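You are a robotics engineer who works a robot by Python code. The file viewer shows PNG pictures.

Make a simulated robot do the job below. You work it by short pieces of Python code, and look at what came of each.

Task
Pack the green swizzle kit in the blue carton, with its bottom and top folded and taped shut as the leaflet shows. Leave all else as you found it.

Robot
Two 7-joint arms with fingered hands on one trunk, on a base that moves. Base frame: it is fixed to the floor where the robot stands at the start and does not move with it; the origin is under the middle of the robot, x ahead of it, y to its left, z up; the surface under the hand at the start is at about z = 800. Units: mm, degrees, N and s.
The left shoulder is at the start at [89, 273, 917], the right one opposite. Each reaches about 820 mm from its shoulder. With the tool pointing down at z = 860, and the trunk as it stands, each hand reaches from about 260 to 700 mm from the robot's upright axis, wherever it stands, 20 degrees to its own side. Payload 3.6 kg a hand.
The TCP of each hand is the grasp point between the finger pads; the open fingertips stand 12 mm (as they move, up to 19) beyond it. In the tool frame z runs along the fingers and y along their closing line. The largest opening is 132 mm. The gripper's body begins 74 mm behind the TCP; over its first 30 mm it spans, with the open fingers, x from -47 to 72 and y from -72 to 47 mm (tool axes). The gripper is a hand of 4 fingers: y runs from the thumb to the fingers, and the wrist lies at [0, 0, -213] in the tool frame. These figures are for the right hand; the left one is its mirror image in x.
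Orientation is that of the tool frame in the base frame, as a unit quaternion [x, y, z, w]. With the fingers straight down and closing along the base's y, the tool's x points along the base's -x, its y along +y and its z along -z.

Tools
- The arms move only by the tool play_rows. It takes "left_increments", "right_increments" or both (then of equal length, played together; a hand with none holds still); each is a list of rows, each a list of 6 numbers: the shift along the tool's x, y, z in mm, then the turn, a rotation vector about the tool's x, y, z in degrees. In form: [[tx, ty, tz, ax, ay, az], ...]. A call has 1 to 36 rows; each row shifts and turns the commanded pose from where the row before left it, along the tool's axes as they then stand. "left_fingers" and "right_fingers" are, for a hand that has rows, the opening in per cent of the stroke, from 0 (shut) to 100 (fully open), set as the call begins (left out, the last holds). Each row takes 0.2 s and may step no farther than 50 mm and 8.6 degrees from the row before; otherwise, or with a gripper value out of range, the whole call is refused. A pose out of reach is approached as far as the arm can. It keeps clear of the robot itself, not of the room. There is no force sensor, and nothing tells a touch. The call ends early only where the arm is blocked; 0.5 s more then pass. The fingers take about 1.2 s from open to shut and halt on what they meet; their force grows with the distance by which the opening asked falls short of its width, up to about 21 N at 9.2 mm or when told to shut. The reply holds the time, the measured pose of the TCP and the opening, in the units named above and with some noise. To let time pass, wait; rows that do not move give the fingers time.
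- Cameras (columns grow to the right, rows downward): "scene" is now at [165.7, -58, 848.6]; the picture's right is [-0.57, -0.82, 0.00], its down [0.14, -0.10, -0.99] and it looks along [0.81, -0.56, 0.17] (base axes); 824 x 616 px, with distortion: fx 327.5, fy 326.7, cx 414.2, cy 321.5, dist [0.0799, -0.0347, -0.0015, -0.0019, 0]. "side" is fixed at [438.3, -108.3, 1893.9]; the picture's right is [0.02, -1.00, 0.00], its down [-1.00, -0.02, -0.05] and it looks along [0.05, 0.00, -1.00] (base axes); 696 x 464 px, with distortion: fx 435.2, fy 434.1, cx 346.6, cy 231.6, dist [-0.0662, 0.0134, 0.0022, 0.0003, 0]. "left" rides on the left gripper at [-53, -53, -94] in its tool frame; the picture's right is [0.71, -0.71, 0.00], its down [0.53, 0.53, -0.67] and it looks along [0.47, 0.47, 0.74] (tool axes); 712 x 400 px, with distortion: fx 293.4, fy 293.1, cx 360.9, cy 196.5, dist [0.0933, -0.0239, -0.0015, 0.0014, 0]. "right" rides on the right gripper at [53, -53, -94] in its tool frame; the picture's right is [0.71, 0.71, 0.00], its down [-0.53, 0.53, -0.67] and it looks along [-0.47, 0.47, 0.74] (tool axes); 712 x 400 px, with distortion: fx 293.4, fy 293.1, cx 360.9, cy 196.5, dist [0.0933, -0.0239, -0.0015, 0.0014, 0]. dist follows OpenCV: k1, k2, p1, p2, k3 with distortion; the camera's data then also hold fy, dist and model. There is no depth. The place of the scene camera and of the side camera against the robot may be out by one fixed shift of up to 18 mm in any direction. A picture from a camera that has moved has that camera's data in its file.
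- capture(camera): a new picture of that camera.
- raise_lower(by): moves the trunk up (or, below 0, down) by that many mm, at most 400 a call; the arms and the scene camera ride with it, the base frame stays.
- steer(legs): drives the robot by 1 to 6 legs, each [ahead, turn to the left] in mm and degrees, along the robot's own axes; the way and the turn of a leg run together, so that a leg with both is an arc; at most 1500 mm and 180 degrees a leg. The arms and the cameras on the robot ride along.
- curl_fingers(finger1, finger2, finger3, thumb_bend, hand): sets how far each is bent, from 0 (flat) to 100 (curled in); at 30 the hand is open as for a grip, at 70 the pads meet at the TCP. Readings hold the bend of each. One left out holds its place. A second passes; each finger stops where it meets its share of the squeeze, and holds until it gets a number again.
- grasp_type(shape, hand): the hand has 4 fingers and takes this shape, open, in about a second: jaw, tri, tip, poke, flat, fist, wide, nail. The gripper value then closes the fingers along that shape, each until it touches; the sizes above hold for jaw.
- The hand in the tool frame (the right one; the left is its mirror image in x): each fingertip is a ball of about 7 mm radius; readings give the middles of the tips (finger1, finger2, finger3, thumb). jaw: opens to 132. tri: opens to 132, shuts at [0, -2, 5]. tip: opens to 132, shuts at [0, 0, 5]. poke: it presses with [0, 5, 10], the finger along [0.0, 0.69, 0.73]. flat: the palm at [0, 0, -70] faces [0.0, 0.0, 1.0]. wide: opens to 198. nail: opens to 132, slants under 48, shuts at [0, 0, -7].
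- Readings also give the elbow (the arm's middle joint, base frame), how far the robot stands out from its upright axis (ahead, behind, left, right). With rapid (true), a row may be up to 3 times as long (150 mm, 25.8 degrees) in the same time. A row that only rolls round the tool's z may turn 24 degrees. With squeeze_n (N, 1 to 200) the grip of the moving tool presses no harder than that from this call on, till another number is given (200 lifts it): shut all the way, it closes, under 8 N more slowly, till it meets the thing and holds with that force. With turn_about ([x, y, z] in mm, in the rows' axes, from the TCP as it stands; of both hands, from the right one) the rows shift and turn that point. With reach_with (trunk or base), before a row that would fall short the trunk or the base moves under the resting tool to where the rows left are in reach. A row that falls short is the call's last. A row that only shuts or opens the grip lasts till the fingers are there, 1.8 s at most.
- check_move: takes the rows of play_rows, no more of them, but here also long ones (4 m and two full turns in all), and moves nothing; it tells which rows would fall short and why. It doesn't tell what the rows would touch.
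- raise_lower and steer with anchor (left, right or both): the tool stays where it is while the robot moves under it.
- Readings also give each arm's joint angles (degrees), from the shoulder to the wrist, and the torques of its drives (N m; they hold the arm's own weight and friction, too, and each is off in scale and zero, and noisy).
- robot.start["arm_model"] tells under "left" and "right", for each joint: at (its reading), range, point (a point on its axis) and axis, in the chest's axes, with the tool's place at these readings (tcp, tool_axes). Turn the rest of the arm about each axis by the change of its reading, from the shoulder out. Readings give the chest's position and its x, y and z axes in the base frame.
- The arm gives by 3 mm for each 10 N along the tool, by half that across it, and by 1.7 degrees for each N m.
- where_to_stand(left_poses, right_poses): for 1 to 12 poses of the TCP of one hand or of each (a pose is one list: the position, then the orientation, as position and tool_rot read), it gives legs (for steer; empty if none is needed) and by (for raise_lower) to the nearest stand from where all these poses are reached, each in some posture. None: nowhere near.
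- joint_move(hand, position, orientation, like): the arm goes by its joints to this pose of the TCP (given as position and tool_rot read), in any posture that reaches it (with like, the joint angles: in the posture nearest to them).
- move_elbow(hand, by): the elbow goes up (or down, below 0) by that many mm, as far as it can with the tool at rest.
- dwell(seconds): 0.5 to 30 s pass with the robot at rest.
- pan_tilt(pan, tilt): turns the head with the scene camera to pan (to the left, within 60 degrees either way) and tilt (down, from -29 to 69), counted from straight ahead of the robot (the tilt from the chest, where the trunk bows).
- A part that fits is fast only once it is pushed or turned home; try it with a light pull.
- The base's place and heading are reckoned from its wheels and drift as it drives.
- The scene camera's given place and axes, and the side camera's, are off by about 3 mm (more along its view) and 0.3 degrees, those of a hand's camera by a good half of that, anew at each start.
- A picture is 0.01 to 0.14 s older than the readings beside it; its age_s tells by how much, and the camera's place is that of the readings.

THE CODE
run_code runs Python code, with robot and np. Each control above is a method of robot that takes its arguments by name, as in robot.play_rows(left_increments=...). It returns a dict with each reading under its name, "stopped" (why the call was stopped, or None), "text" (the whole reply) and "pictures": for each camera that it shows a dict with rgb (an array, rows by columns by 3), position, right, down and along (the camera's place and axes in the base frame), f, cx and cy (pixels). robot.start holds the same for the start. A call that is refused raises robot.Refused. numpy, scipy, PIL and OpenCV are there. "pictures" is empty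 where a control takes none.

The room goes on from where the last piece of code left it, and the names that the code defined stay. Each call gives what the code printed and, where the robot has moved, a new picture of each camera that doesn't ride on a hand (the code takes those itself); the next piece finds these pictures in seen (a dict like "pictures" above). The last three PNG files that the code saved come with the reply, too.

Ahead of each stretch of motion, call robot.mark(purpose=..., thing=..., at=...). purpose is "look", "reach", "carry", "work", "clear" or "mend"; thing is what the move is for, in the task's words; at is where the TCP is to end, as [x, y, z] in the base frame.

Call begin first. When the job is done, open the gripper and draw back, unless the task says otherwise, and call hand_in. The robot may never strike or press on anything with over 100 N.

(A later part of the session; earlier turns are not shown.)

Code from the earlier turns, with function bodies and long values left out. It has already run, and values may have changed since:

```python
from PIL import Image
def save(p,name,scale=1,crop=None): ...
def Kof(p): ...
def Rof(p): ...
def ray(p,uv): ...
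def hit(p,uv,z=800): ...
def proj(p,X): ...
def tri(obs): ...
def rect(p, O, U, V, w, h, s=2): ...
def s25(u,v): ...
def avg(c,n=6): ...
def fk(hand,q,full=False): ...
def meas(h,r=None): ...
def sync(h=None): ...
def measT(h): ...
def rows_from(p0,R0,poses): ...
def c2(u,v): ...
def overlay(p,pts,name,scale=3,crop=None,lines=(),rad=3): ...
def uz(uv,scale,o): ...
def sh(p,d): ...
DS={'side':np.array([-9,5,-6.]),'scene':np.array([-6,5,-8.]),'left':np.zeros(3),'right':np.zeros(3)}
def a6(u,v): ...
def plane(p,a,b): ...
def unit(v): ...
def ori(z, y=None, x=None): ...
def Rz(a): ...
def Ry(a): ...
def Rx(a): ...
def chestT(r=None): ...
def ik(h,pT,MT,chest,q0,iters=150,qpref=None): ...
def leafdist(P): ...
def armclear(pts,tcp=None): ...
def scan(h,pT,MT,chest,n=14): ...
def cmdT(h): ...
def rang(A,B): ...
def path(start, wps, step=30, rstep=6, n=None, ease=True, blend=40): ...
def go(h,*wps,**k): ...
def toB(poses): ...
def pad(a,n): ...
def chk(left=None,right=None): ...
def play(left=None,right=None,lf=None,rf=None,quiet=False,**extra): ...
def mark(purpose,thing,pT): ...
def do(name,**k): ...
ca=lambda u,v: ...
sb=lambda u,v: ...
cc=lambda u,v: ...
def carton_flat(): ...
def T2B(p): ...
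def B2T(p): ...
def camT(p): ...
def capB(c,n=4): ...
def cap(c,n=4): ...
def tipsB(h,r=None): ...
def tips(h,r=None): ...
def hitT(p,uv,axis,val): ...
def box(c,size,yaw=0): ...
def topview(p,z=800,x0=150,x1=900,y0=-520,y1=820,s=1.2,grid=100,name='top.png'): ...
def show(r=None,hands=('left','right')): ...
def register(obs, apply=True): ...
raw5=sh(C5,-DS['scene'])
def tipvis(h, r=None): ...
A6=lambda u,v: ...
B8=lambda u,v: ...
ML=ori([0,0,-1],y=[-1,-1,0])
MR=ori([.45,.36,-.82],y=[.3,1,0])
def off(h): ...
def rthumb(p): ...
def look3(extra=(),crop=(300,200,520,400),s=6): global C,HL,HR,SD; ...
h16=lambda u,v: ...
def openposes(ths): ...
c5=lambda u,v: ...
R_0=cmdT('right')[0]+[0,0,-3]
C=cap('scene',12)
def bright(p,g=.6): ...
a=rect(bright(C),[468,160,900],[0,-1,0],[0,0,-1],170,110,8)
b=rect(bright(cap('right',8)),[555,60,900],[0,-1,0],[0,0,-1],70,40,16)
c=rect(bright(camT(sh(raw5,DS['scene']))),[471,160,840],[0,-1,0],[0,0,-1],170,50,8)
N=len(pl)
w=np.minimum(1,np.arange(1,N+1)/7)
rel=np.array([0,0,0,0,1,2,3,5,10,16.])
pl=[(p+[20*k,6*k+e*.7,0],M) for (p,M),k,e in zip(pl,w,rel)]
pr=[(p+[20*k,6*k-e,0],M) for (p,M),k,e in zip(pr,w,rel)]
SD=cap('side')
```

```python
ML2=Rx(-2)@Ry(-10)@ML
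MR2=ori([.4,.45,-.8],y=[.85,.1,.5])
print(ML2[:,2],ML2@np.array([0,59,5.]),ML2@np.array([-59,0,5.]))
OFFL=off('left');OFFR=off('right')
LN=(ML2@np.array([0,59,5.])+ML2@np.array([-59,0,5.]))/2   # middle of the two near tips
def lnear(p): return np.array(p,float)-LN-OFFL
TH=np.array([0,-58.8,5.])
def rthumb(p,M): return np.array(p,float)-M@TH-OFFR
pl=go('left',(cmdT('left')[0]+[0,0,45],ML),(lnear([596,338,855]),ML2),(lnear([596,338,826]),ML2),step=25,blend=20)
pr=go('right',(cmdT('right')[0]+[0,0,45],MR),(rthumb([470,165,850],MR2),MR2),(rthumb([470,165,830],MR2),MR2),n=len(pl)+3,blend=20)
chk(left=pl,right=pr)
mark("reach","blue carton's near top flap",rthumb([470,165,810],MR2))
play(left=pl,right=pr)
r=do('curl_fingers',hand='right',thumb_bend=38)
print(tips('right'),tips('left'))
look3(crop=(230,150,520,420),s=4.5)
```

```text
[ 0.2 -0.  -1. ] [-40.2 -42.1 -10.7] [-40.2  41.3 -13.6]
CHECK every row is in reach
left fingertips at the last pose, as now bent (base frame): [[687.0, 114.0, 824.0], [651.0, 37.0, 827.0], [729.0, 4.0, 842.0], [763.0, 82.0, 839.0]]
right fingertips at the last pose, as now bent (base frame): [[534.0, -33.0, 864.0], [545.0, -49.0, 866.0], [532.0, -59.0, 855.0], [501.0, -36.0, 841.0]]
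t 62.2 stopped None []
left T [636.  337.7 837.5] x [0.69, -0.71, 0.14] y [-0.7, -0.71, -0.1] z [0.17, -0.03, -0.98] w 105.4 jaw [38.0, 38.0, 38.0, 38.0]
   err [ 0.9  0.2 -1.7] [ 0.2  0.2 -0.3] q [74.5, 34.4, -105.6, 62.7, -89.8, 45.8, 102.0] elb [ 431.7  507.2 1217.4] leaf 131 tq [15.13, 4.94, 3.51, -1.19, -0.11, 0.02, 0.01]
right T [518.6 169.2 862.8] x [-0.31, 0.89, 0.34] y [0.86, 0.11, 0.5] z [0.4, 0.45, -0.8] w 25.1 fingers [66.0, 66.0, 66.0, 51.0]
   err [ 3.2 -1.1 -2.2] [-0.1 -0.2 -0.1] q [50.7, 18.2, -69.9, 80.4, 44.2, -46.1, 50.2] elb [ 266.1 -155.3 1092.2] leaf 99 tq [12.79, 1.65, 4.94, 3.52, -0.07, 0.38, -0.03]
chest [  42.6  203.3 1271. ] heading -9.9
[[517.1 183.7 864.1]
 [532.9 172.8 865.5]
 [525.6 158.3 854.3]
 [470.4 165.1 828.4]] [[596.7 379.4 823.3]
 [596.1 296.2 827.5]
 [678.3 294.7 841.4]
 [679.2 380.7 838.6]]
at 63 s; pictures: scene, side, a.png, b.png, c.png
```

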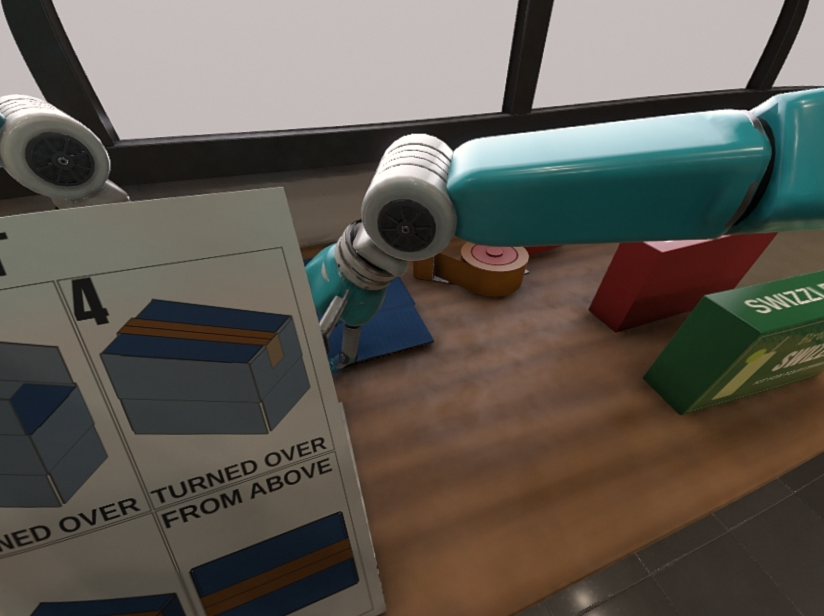

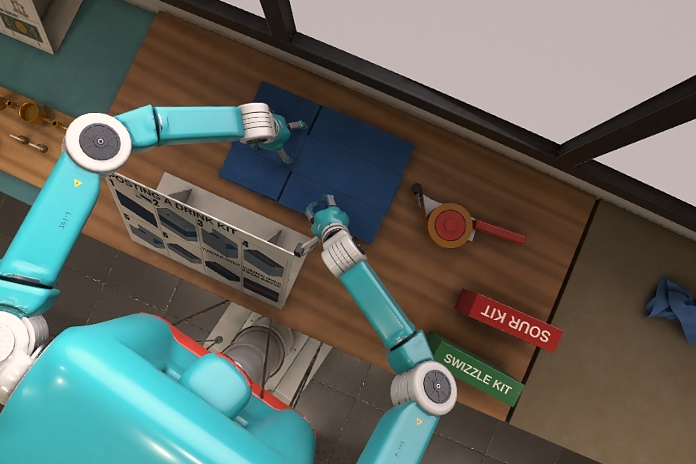

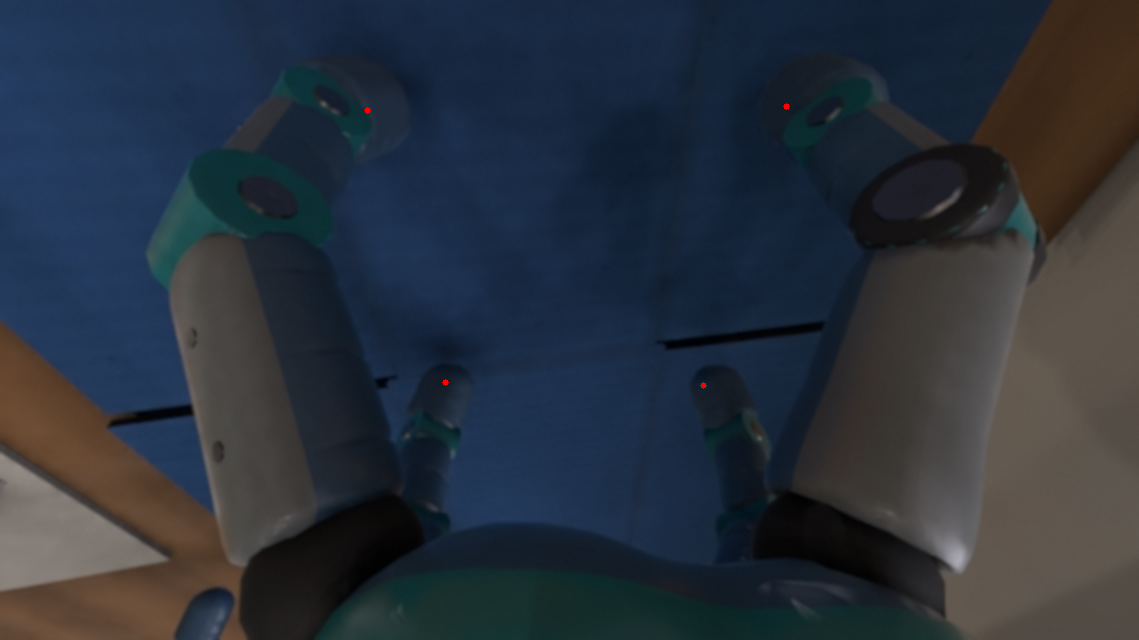

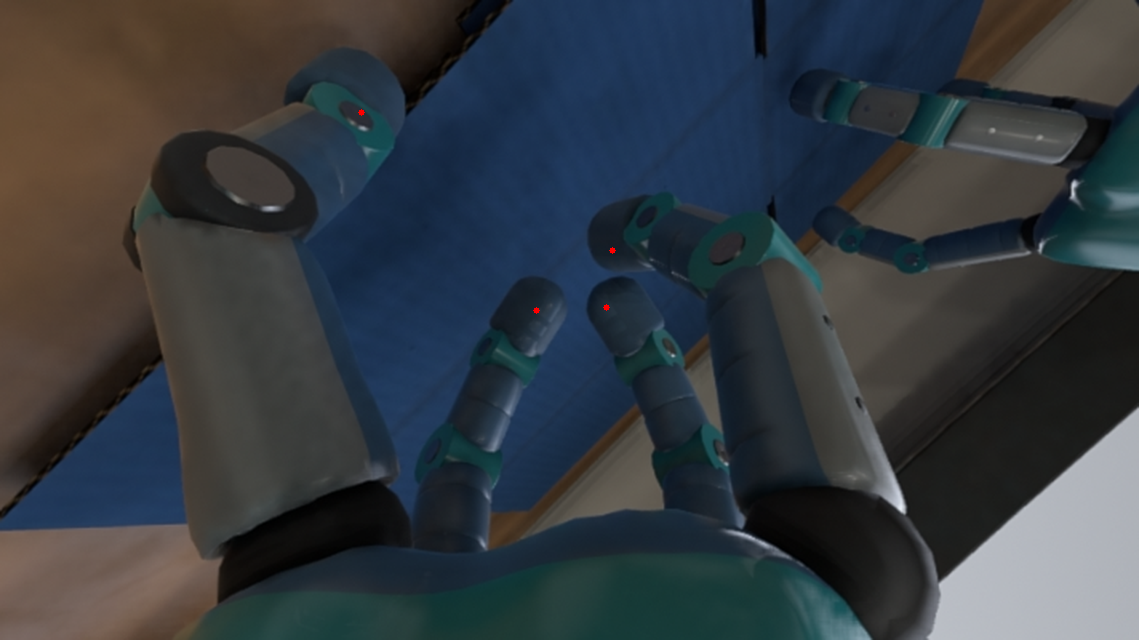

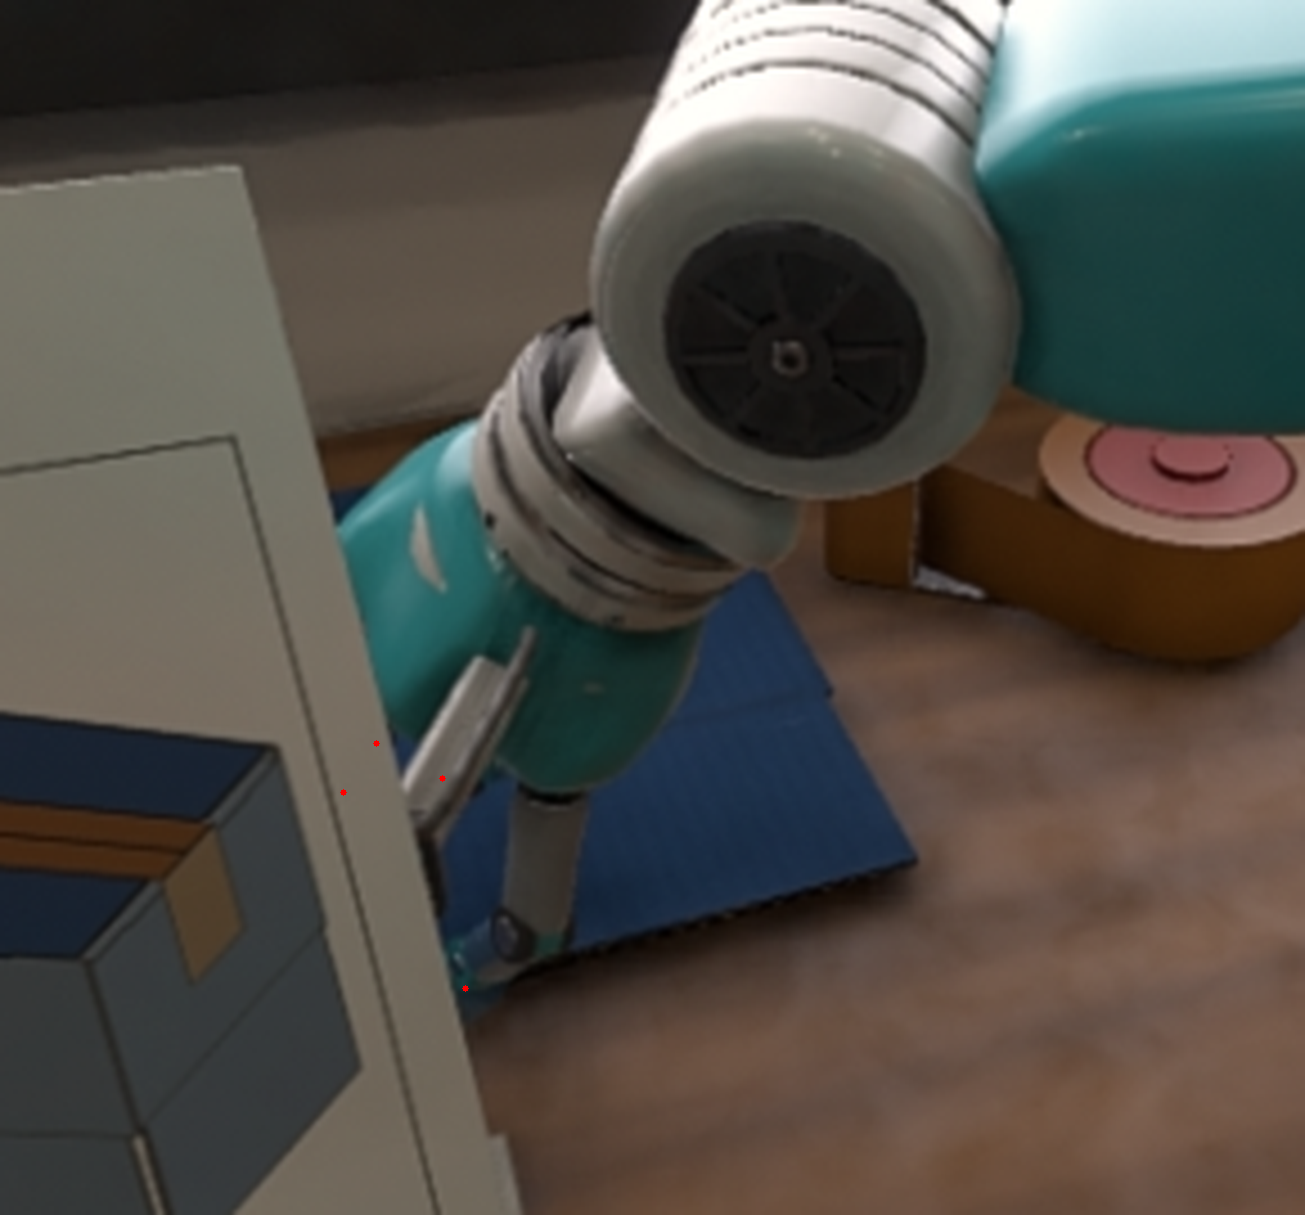

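```python
print('edge',hitT(HR,[h16(420,102),h16(510,3),h16(160,367),h16(2,517)],2,812))
OFFR=off('right')
mark("work","blue carton's near top flap",rthumb([478,165,809],MR2))
play(left=go('left',(cmdT('left')[0]+[0,0,-16],ML2),n=5),right=go('right',(rthumb([473,165,812],MR2),MR2),(rthumb([477,165,808.5],MR2),MR2),n=6,blend=3))
print(tips('right'),tips('left'))
HR=cap('right');overlay(bright(HR),tips('right'),'b.png',2.2)
```

```text
edge [[487.  176.  812. ]
 [486.9 208.5 812. ]
 [487.4  82.7 812. ]
 [486.5  30.4 812. ]]
t 64.7 stopped None []
left T [637.7 338.1 830.9] x [0.69, -0.71, 0.13] y [-0.7, -0.71, -0.09] z [0.16, -0.04, -0.99] w 105.0 jaw [38.0, 38.0, 38.0, 38.0]
   err [2.6 0.5 7.7] [-0.   1.  -0.4] q [73.0, 33.1, -104.6, 59.4, -88.2, 46.2, 98.8] elb [ 430.8  506.2 1207.6] leaf 125 tq [8.01, 1.56, 0.39, 0.05, -0.1, -0.5, 0.18]
right T [524.5 169.8 842.7] x [-0.31, 0.89, 0.34] y [0.86, 0.11, 0.5] z [0.4, 0.45, -0.8] w 46.5 fingers [66.0, 66.0, 66.0, 41.0]
   err [ 2.1 -0.6 -0.7] [-0.1 -0.2 -0.1] q [50.1, 16.2, -70.6, 74.7, 45.4, -42.6, 47.0] elb [ 267.1 -144.  1084.8] leaf 107 tq [11.97, 1.27, 4.28, 3.27, -0.09, 0.19, -0.02]
chest [  41.5  203.4 1272.9] heading -9.9
[[522.9 184.4 843.8]
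 [538.7 173.5 845.2]
 [531.4 159.  834. ]
 [475.1 166.6 808.3]] [[598.1 379.7 817.1]
 [597.4 296.5 821.5]
 [679.8 294.8 834.2]
 [680.8 380.8 831.1]]
at 65 s; pictures: scene, side, b.png
```

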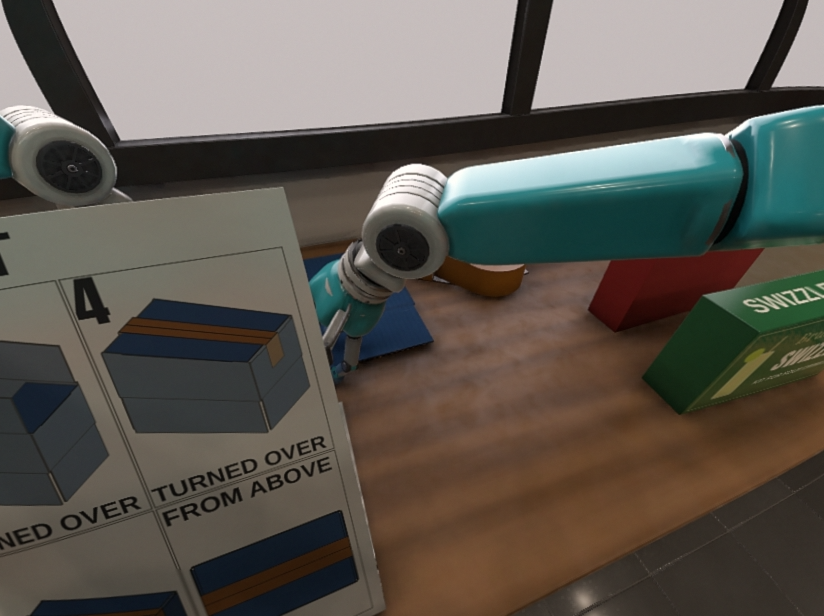

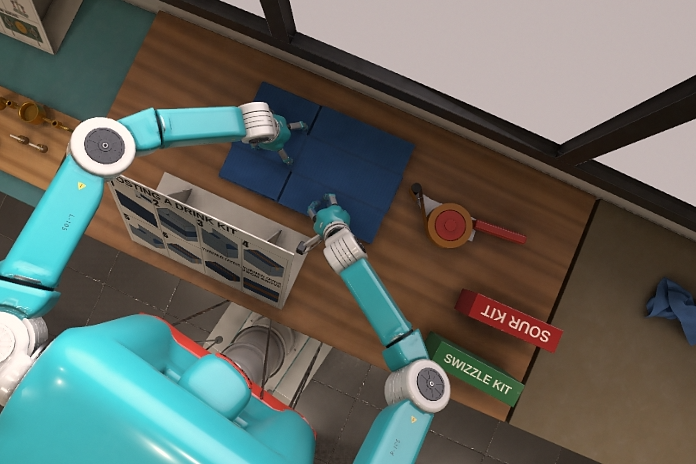

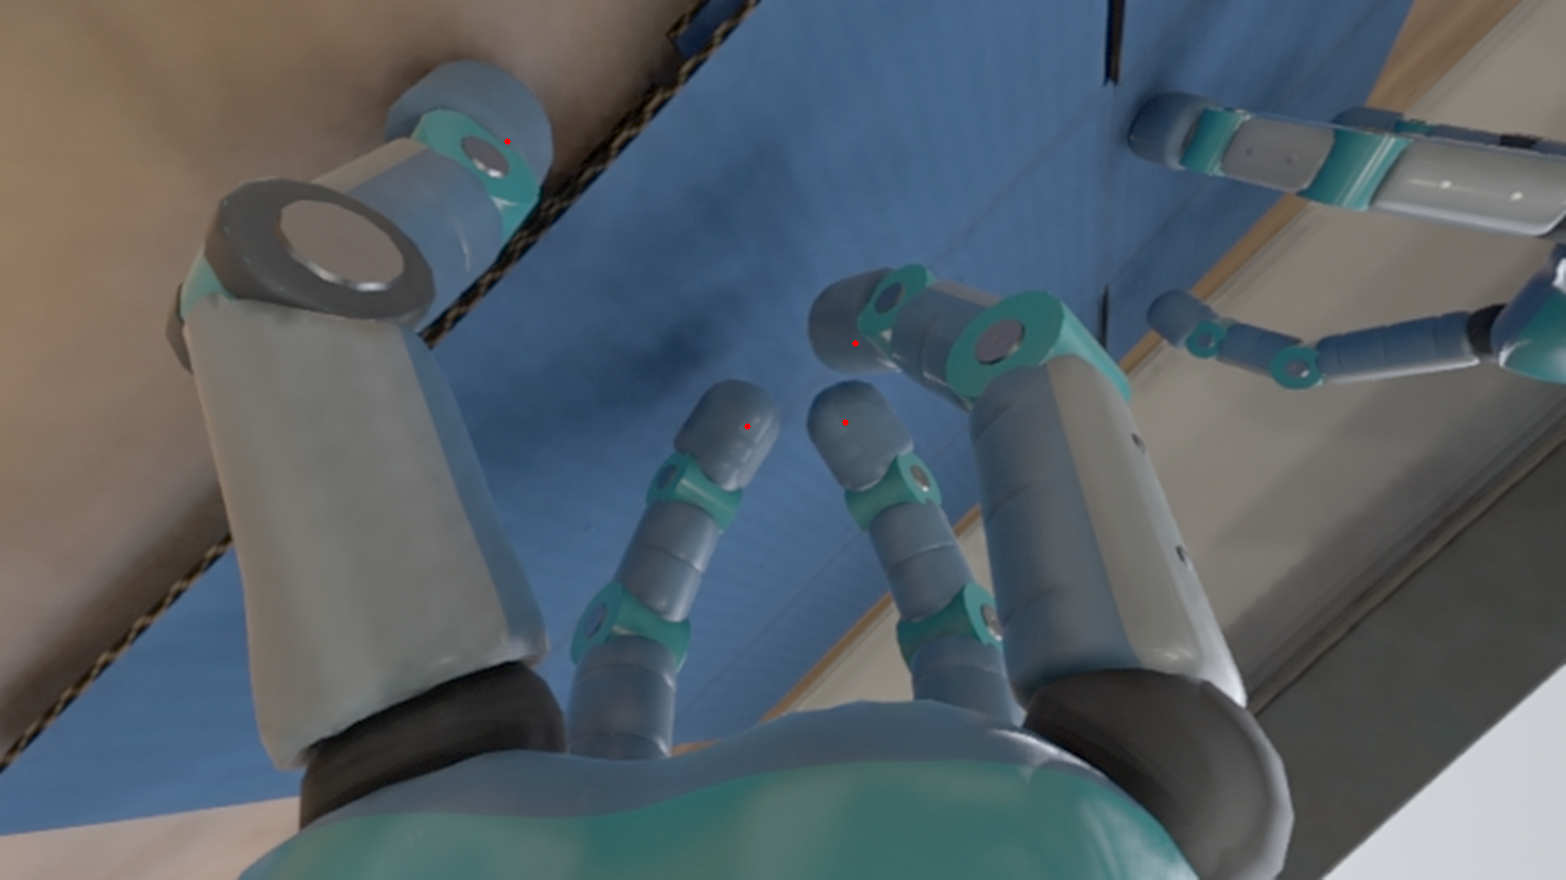

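```python
play(right=go('right',(cmdT('right')[0]+[10.5,0,0],MR2),n=3),quiet=True)
r=do('curl_fingers',hand='right',thumb_bend=46);show(hands=['right']);print(tips('right')[3])
F0=cmdT('right')[0].copy()
def flaparc(ph,dr=0): 
    a=np.radians(ph);R_=85-dr
    return (F0+[85-R_*np.cos(a),0,R_*np.sin(a)],MR2)
mark("work","blue carton's near top flap",flaparc(24)[0])
play(right=[flaparc(a) for a in (2,6,11,16,20,24)]);print(tips('right')[3])
HR=cap('right');overlay(bright(HR),tips('right'),'b.png',2)
```

```text
t 67.9 stopped None []
right T [536.8 168.8 840.3] x [-0.31, 0.89, 0.34] y [0.86, 0.11, 0.5] z [0.4, 0.45, -0.8] w 32.9 fingers [66.0, 66.0, 66.0, 46.0]
   err [ 3.8 -1.5 -3.1] [ 0.  -0.3 -0.1] q [51.0, 15.3, -70.4, 71.6, 47.7, -41.5, 44.6] elb [ 268.8 -139.5 1087.5] leaf 115 tq [13.27, 2.13, 5.2, 3.07, -0.42, 0.62, -0.01]
chest [  42.   202.7 1271. ] heading -9.9
[499.  166.3 813.7]
t 69.6 stopped None []
right T [542.5 169.2 875.8] x [-0.31, 0.89, 0.34] y [0.86, 0.11, 0.5] z [0.4, 0.45, -0.8] w 32.8 fingers [66.0, 66.0, 66.0, 46.0]
   err [ 2.2 -1.1 -2.2] [ 0.  -0.3 -0.1] q [53.6, 17.0, -68.5, 75.5, 49.3, -45.7, 45.5] elb [ 276.2 -147.  1103.3] leaf 109 tq [13.19, 1.56, 5.04, 3.28, -0.14, 0.34, 0.04]
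chest [  42.   202.9 1271. ] heading -9.9
[504.7 166.7 849.2]
at 70 s; pictures: scene, side, b.png
```

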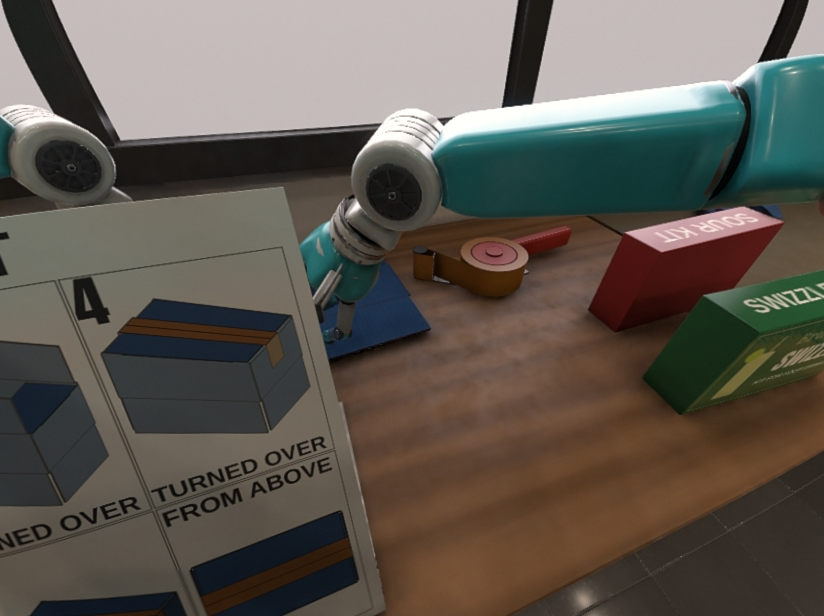

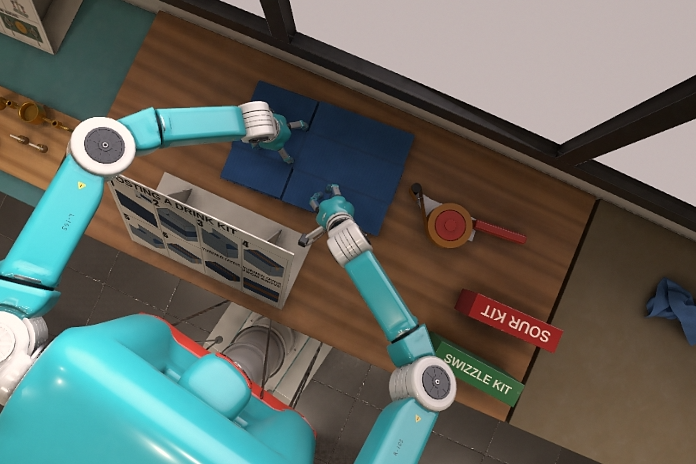

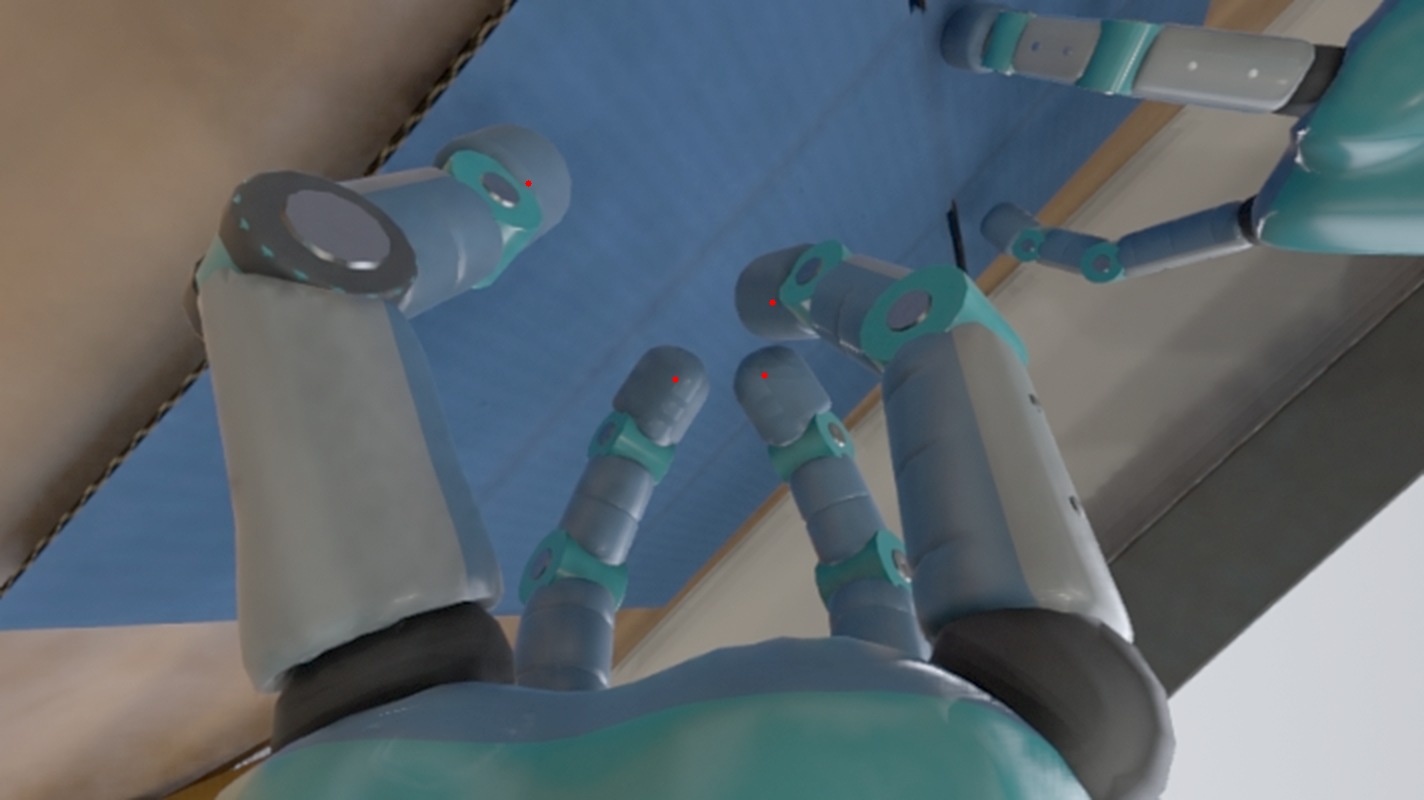

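```python
SD=cap('side',8);topview(SD,z=810,x0=420,x1=820,y0=-60,y1=520,s=2.6,grid=50)
print('edge',hitT(HR,[c2(378,172),c2(515,3),c2(205,370),c2(2,598)],2,812))
HL=cap('left');overlay(bright(HL),tips('left'),'a.png',2)
show()
```

```text
edge [[505.  147.  812. ]
 [502.6 189.2 812. ]
 [508.   92.9 812. ]
 [511.8  28.1 812. ]]
t 69.6 stopped None []
left T [637.9 337.9 829.3] x [0.7, -0.7, 0.15] y [-0.7, -0.71, -0.08] z [0.16, -0.04, -0.99] w 105.0 jaw [38.0, 38.0, 38.0, 38.0]
   err [2.7 0.4 6.1] [-0.5  0.6 -0.1] q [73.0, 33.2, -104.6, 59.4, -88.3, 45.8, 99.1] elb [ 430.1  504.8 1211.3] leaf 124 tq [6.44, 0.41, 0.53, 1.61, 0.44, 0.09, -0.02]
right T [542.5 169.2 875.8] x [-0.31, 0.89, 0.34] y [0.86, 0.11, 0.5] z [0.4, 0.45, -0.8] w 32.8 fingers [66.0, 66.0, 66.0, 46.0]
   err [ 2.2 -1.1 -2.2] [ 0.  -0.3 -0.1] q [53.6, 17.0, -68.5, 75.5, 49.3, -45.7, 45.5] elb [ 276.2 -147.  1103.3] leaf 109 tq [13.19, 1.56, 5.04, 3.28, -0.14, 0.34, 0.04]
chest [  42.   202.9 1271. ] heading -9.9
at 70 s; pictures: top.png, a.png
```

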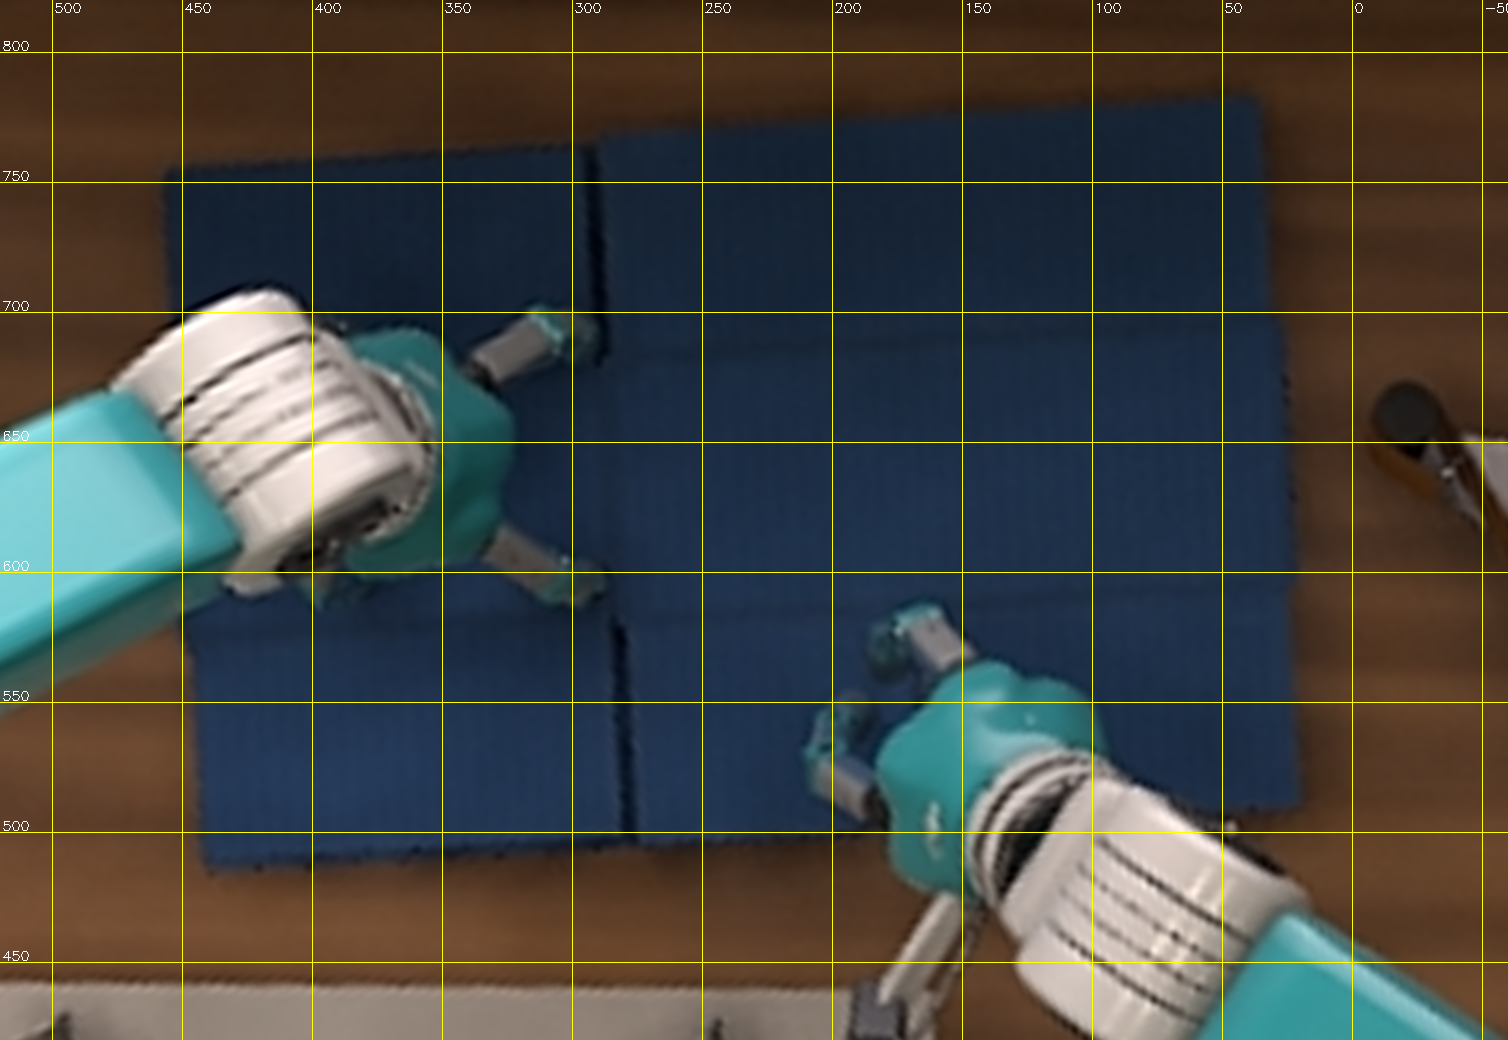

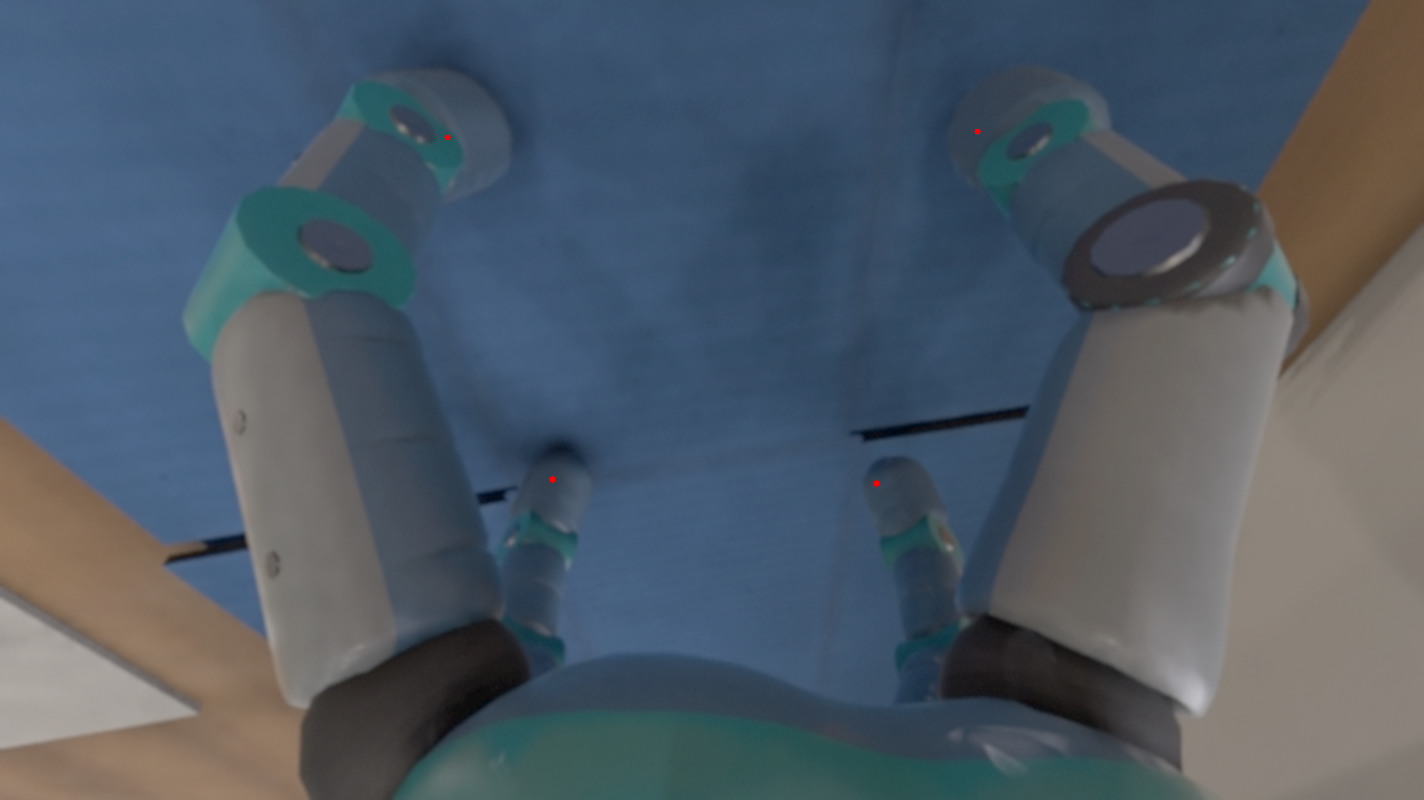

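```python
MR3=ori([.4,.45,-.8],y=[.9,-.12,.39])
ML3=Rx(-.5)@Ry(-10)@ML
LN=(ML3@np.array([0,59,5.])+ML3@np.array([-59,0,5.]))/2;OFFL=np.array([1,.3,-1.5]);OFFR=off('right')
r=do('curl_fingers',hand='right',thumb_bend=38)
pl=go('left',(cmdT('left')[0]+[0,0,24],ML2),(lnear([605,291,833]),ML3),(lnear([605,291,808]),ML3),step=12,blend=6)
pr=go('right',(rthumb([486,240,845],MR3),MR3),(rthumb([486,243,810],MR3),MR3),n=len(pl),blend=12)
chk(left=pl,right=pr)
mark("mend","blue carton's near top flap",pr[-1][0])
play(left=pl,right=pr);print(tips('right'),tips('left'))
HR=cap('right');overlay(bright(HR),tips('right'),'b.png',2)
```

```text
CHECK every row is in reach
left fingertips at the last pose, as now bent (base frame): [[676.0, 68.0, 808.0], [643.0, -8.0, 808.0], [718.0, -42.0, 823.0], [753.0, 35.0, 822.0]]
right fingertips at the last pose, as now bent (base frame): [[581.0, 17.0, 840.0], [588.0, -2.0, 839.0], [573.0, -7.0, 827.0], [530.0, 34.0, 810.0]]
t 73.7 stopped None []
left T [645.6 291.2 831.5] x [0.7, -0.71, 0.12] y [-0.7, -0.71, -0.1] z [0.16, -0.02, -0.99] w 105.7 jaw [38.0, 38.0, 38.0, 38.0]
   err [1.4 0.4 9.8] [-0.5  1.1 -0.3] q [73.2, 23.8, -102.6, 48.2, -86.3, 50.2, 96.5] elb [ 427.6  453.  1194.2] leaf 118 tq [5.54, 0.68, -0.11, 0.46, 0.09, -0.31, 0.12]
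right T [538.  234.  835.9] x [-0.08, 0.89, 0.46] y [0.91, -0.12, 0.39] z [0.4, 0.45, -0.8] w 46.0 fingers [66.0, 66.0, 66.0, 40.0]
   err [ 2.5 -0.9 -3.2] [-0.2 -0.   0.1] q [51.4, 3.1, -67.2, 60.1, 43.8, -42.5, 57.7] elb [ 269.5  -77.1 1081.6] leaf 73 tq [12.71, -0.99, 4.15, 3.34, -0.01, 0.49, -0.04]
chest [  41.   202.4 1272.8] heading -9.9
[[539.5 248.5 838.5]
 [552.8 234.7 836.9]
 [541.6 223.1 825.4]
 [485.2 243.7 808. ]] [[605.7 333.3 818.9]
 [604.2 249.1 820.4]
 [687.7 248.  834. ]
 [688.7 334.  832.4]]
at 74 s; pictures: scene, side, b.png
```

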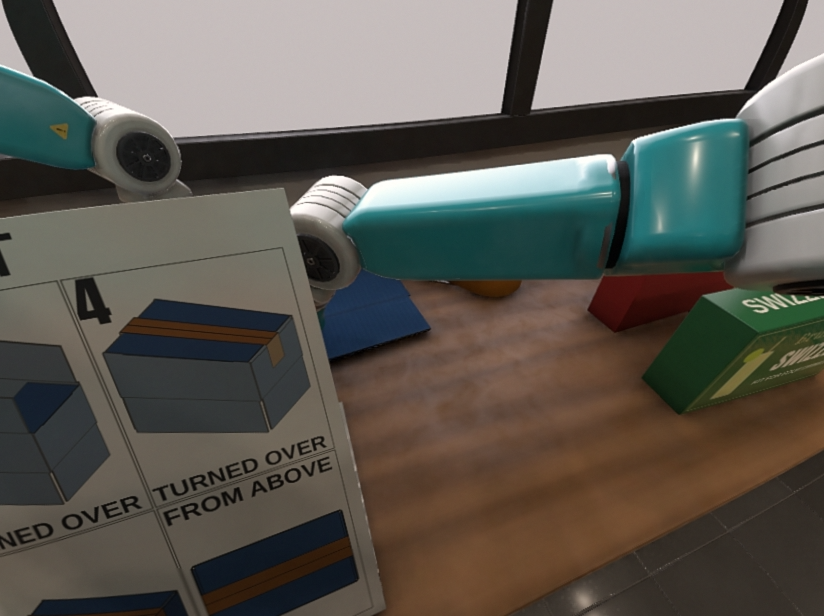

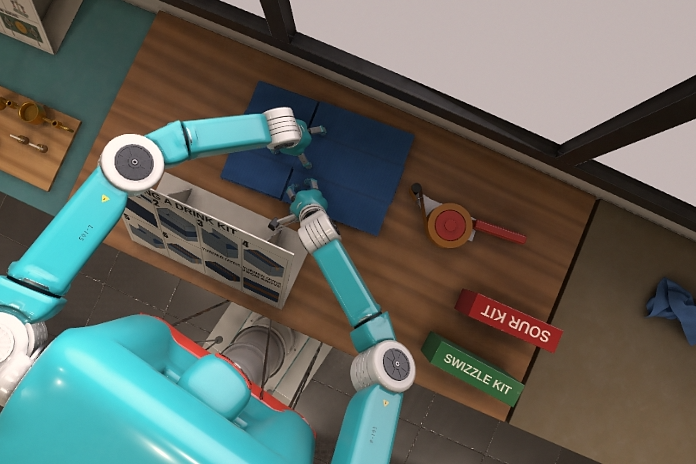

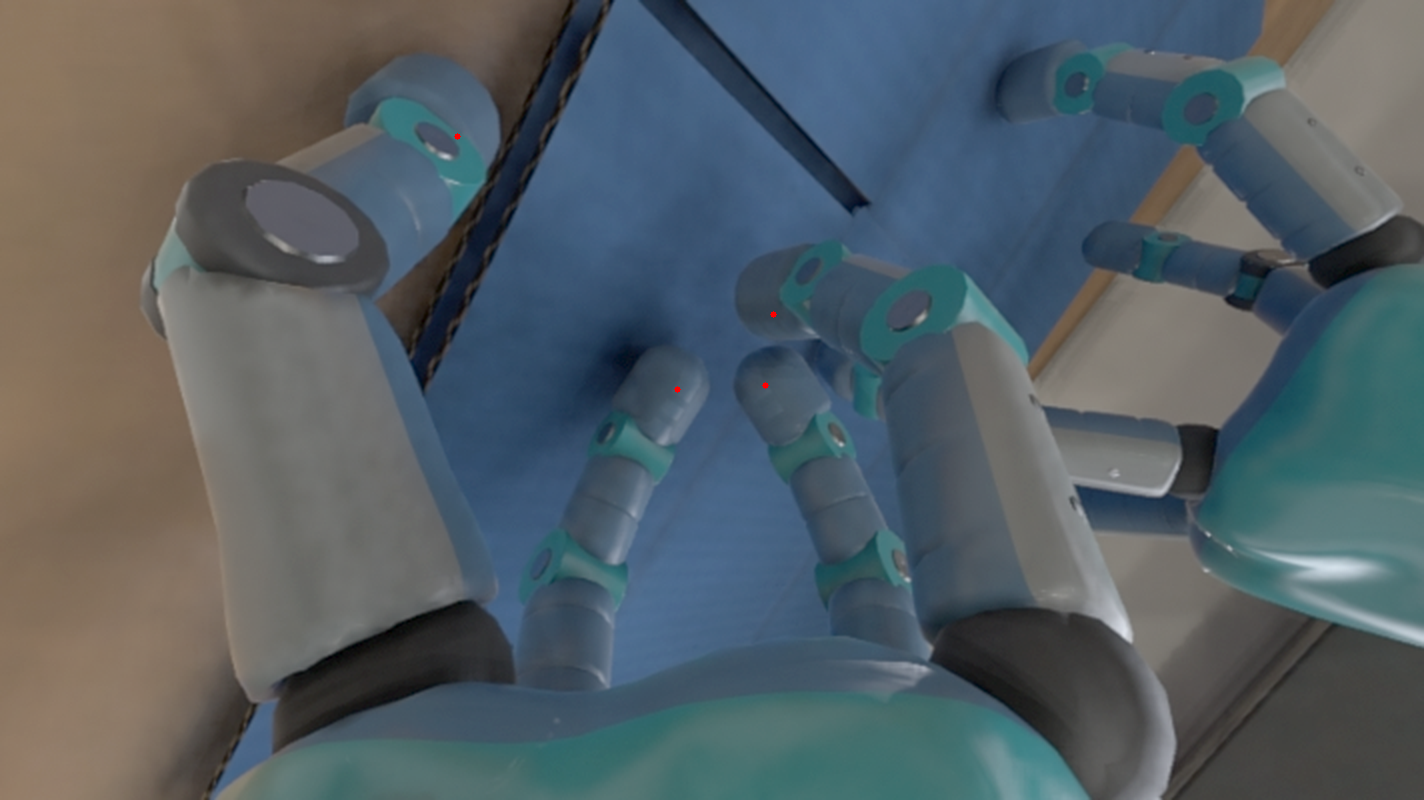

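```python
print('edge',hitT(HR,[c2(430,385),c2(612,3)],2,812))
mark("work","blue carton's near top flap",cmdT('right')[0]+[18,1,1.5])
play(right=go('right',(cmdT('right')[0]+[8,.5,1.5],MR3),(cmdT('right')[0]+[18,1,1.5],MR3),n=5,blend=2));print(tips('right')[3])
HR=cap('right');overlay(bright(HR),tips('right'),'b.png',2)
```

```text
edge [[499.2 202.6 812. ]
 [494.7 274.7 812. ]]
t 75.2 stopped None []
right T [551.8 234.8 837. ] x [-0.08, 0.89, 0.45] y [0.92, -0.11, 0.38] z [0.39, 0.45, -0.8] w 52.8 fingers [66.0, 66.0, 66.0, 37.0]
   err [-1.8 -1.1 -3.6] [-0.2  0.4  0.4] q [53.5, 0.9, -66.3, 54.0, 48.4, -41.2, 52.7] elb [ 276.5  -58.2 1088.4] leaf 78 tq [15.67, 1.42, 5.53, 3.05, -0.81, 1.61, 0.05]
chest [  39.7  203.3 1272.2] heading -9.9
[493.2 244.3 807.9]
at 76 s; pictures: scene, side, b.png
```

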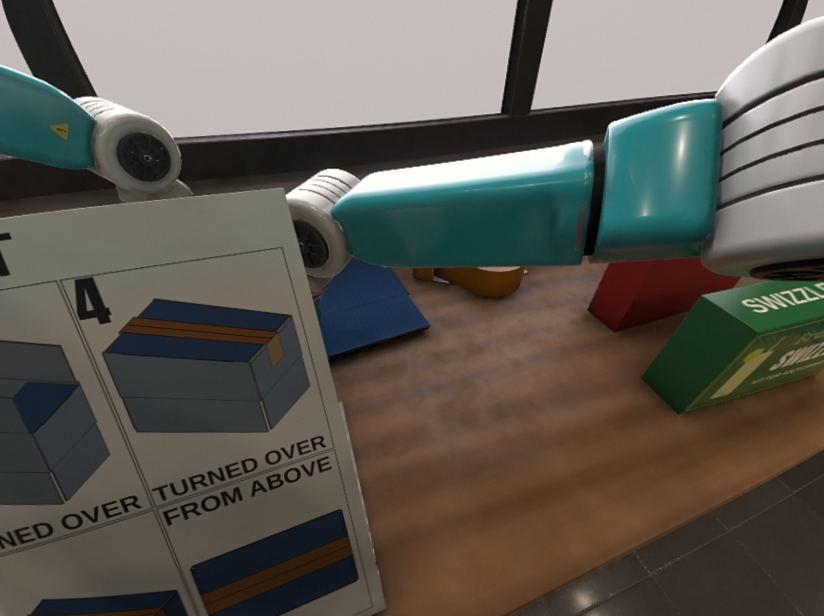

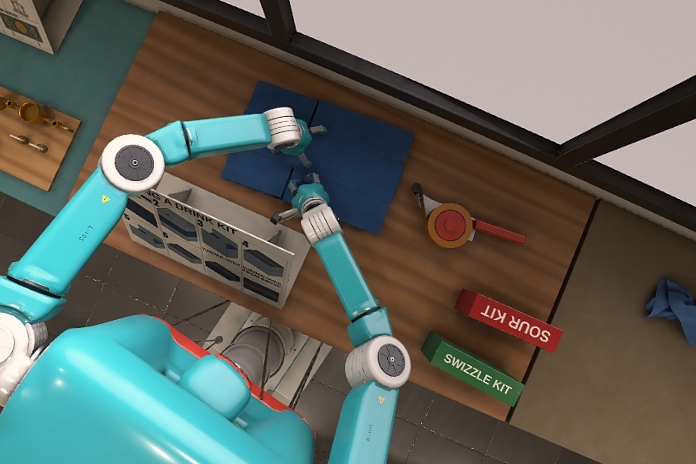

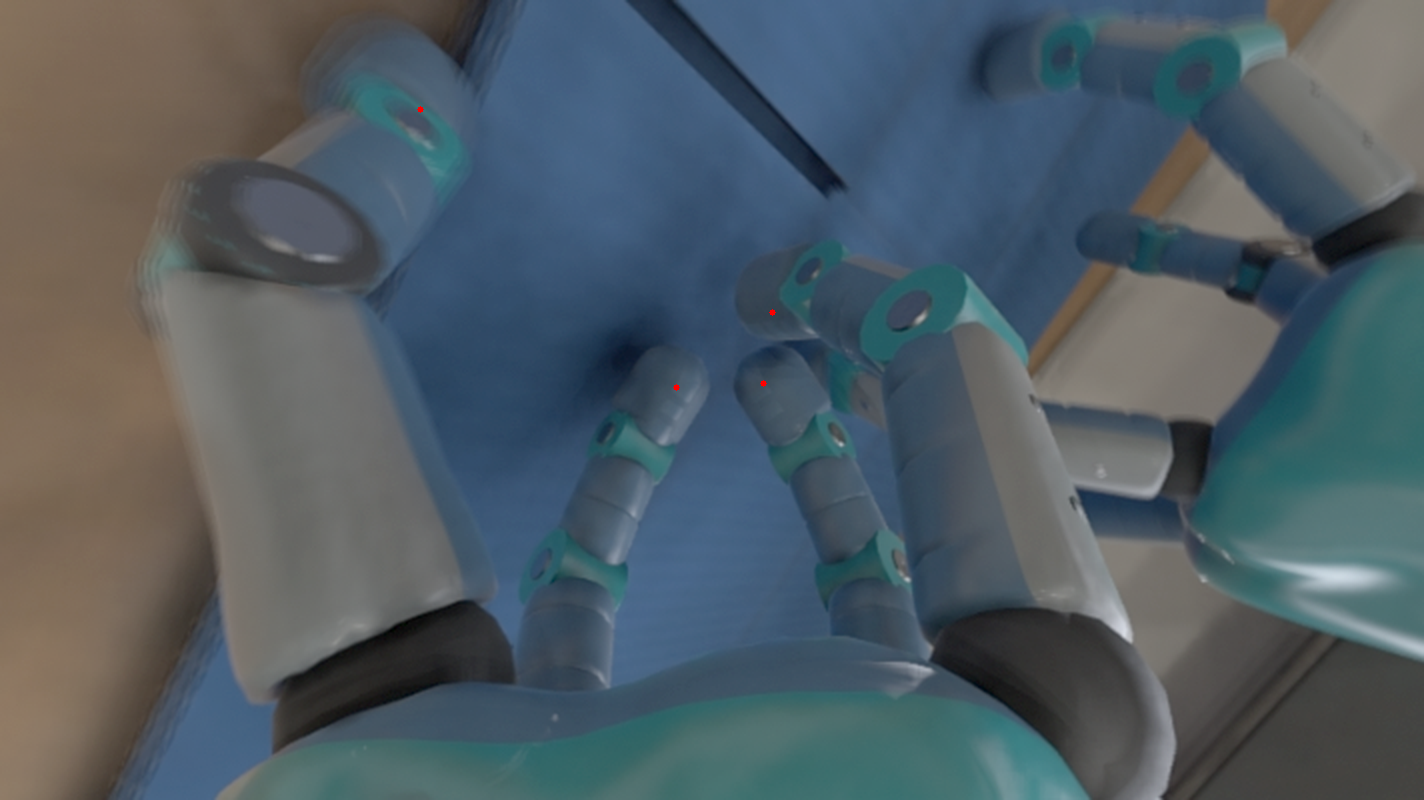

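```python
F0=cmdT('right')[0].copy()
def flaparc(ph,dr=0,dy=0):
    a=np.radians(ph);R_=85-dr
    return (F0+Rz(3.3)@np.array([85-R_*np.cos(a),dy,R_*np.sin(a)]),MR3)
mark("work","blue carton's near top flap",flaparc(25)[0])
play(right=[flaparc(a) for a in (2,5,9,13,17,21,25)]);print(tips('right')[3])
HR=cap('right',1);overlay(bright(HR),tips('right'),'b.png',2)
```

```text
t 77.5 stopped None []
right T [563.4 233.8 875. ] x [-0.08, 0.89, 0.45] y [0.91, -0.12, 0.39] z [0.4, 0.45, -0.8] w 46.5 fingers [66.0, 66.0, 66.0, 40.0]
   err [ 1.9 -2.6 -1.5] [-0.2 -0.1  0.1] q [56.0, 2.7, -64.2, 58.6, 48.3, -45.6, 54.8] elb [ 287.7  -71.3 1104.4] leaf 75 tq [13.54, 0.02, 4.27, 3.05, 0.06, 0.52, -0.09]
chest [  41.   203.  1271.3] heading -9.9
[510.5 242.7 847.5]
at 77 s; pictures: scene, side, b.png
```

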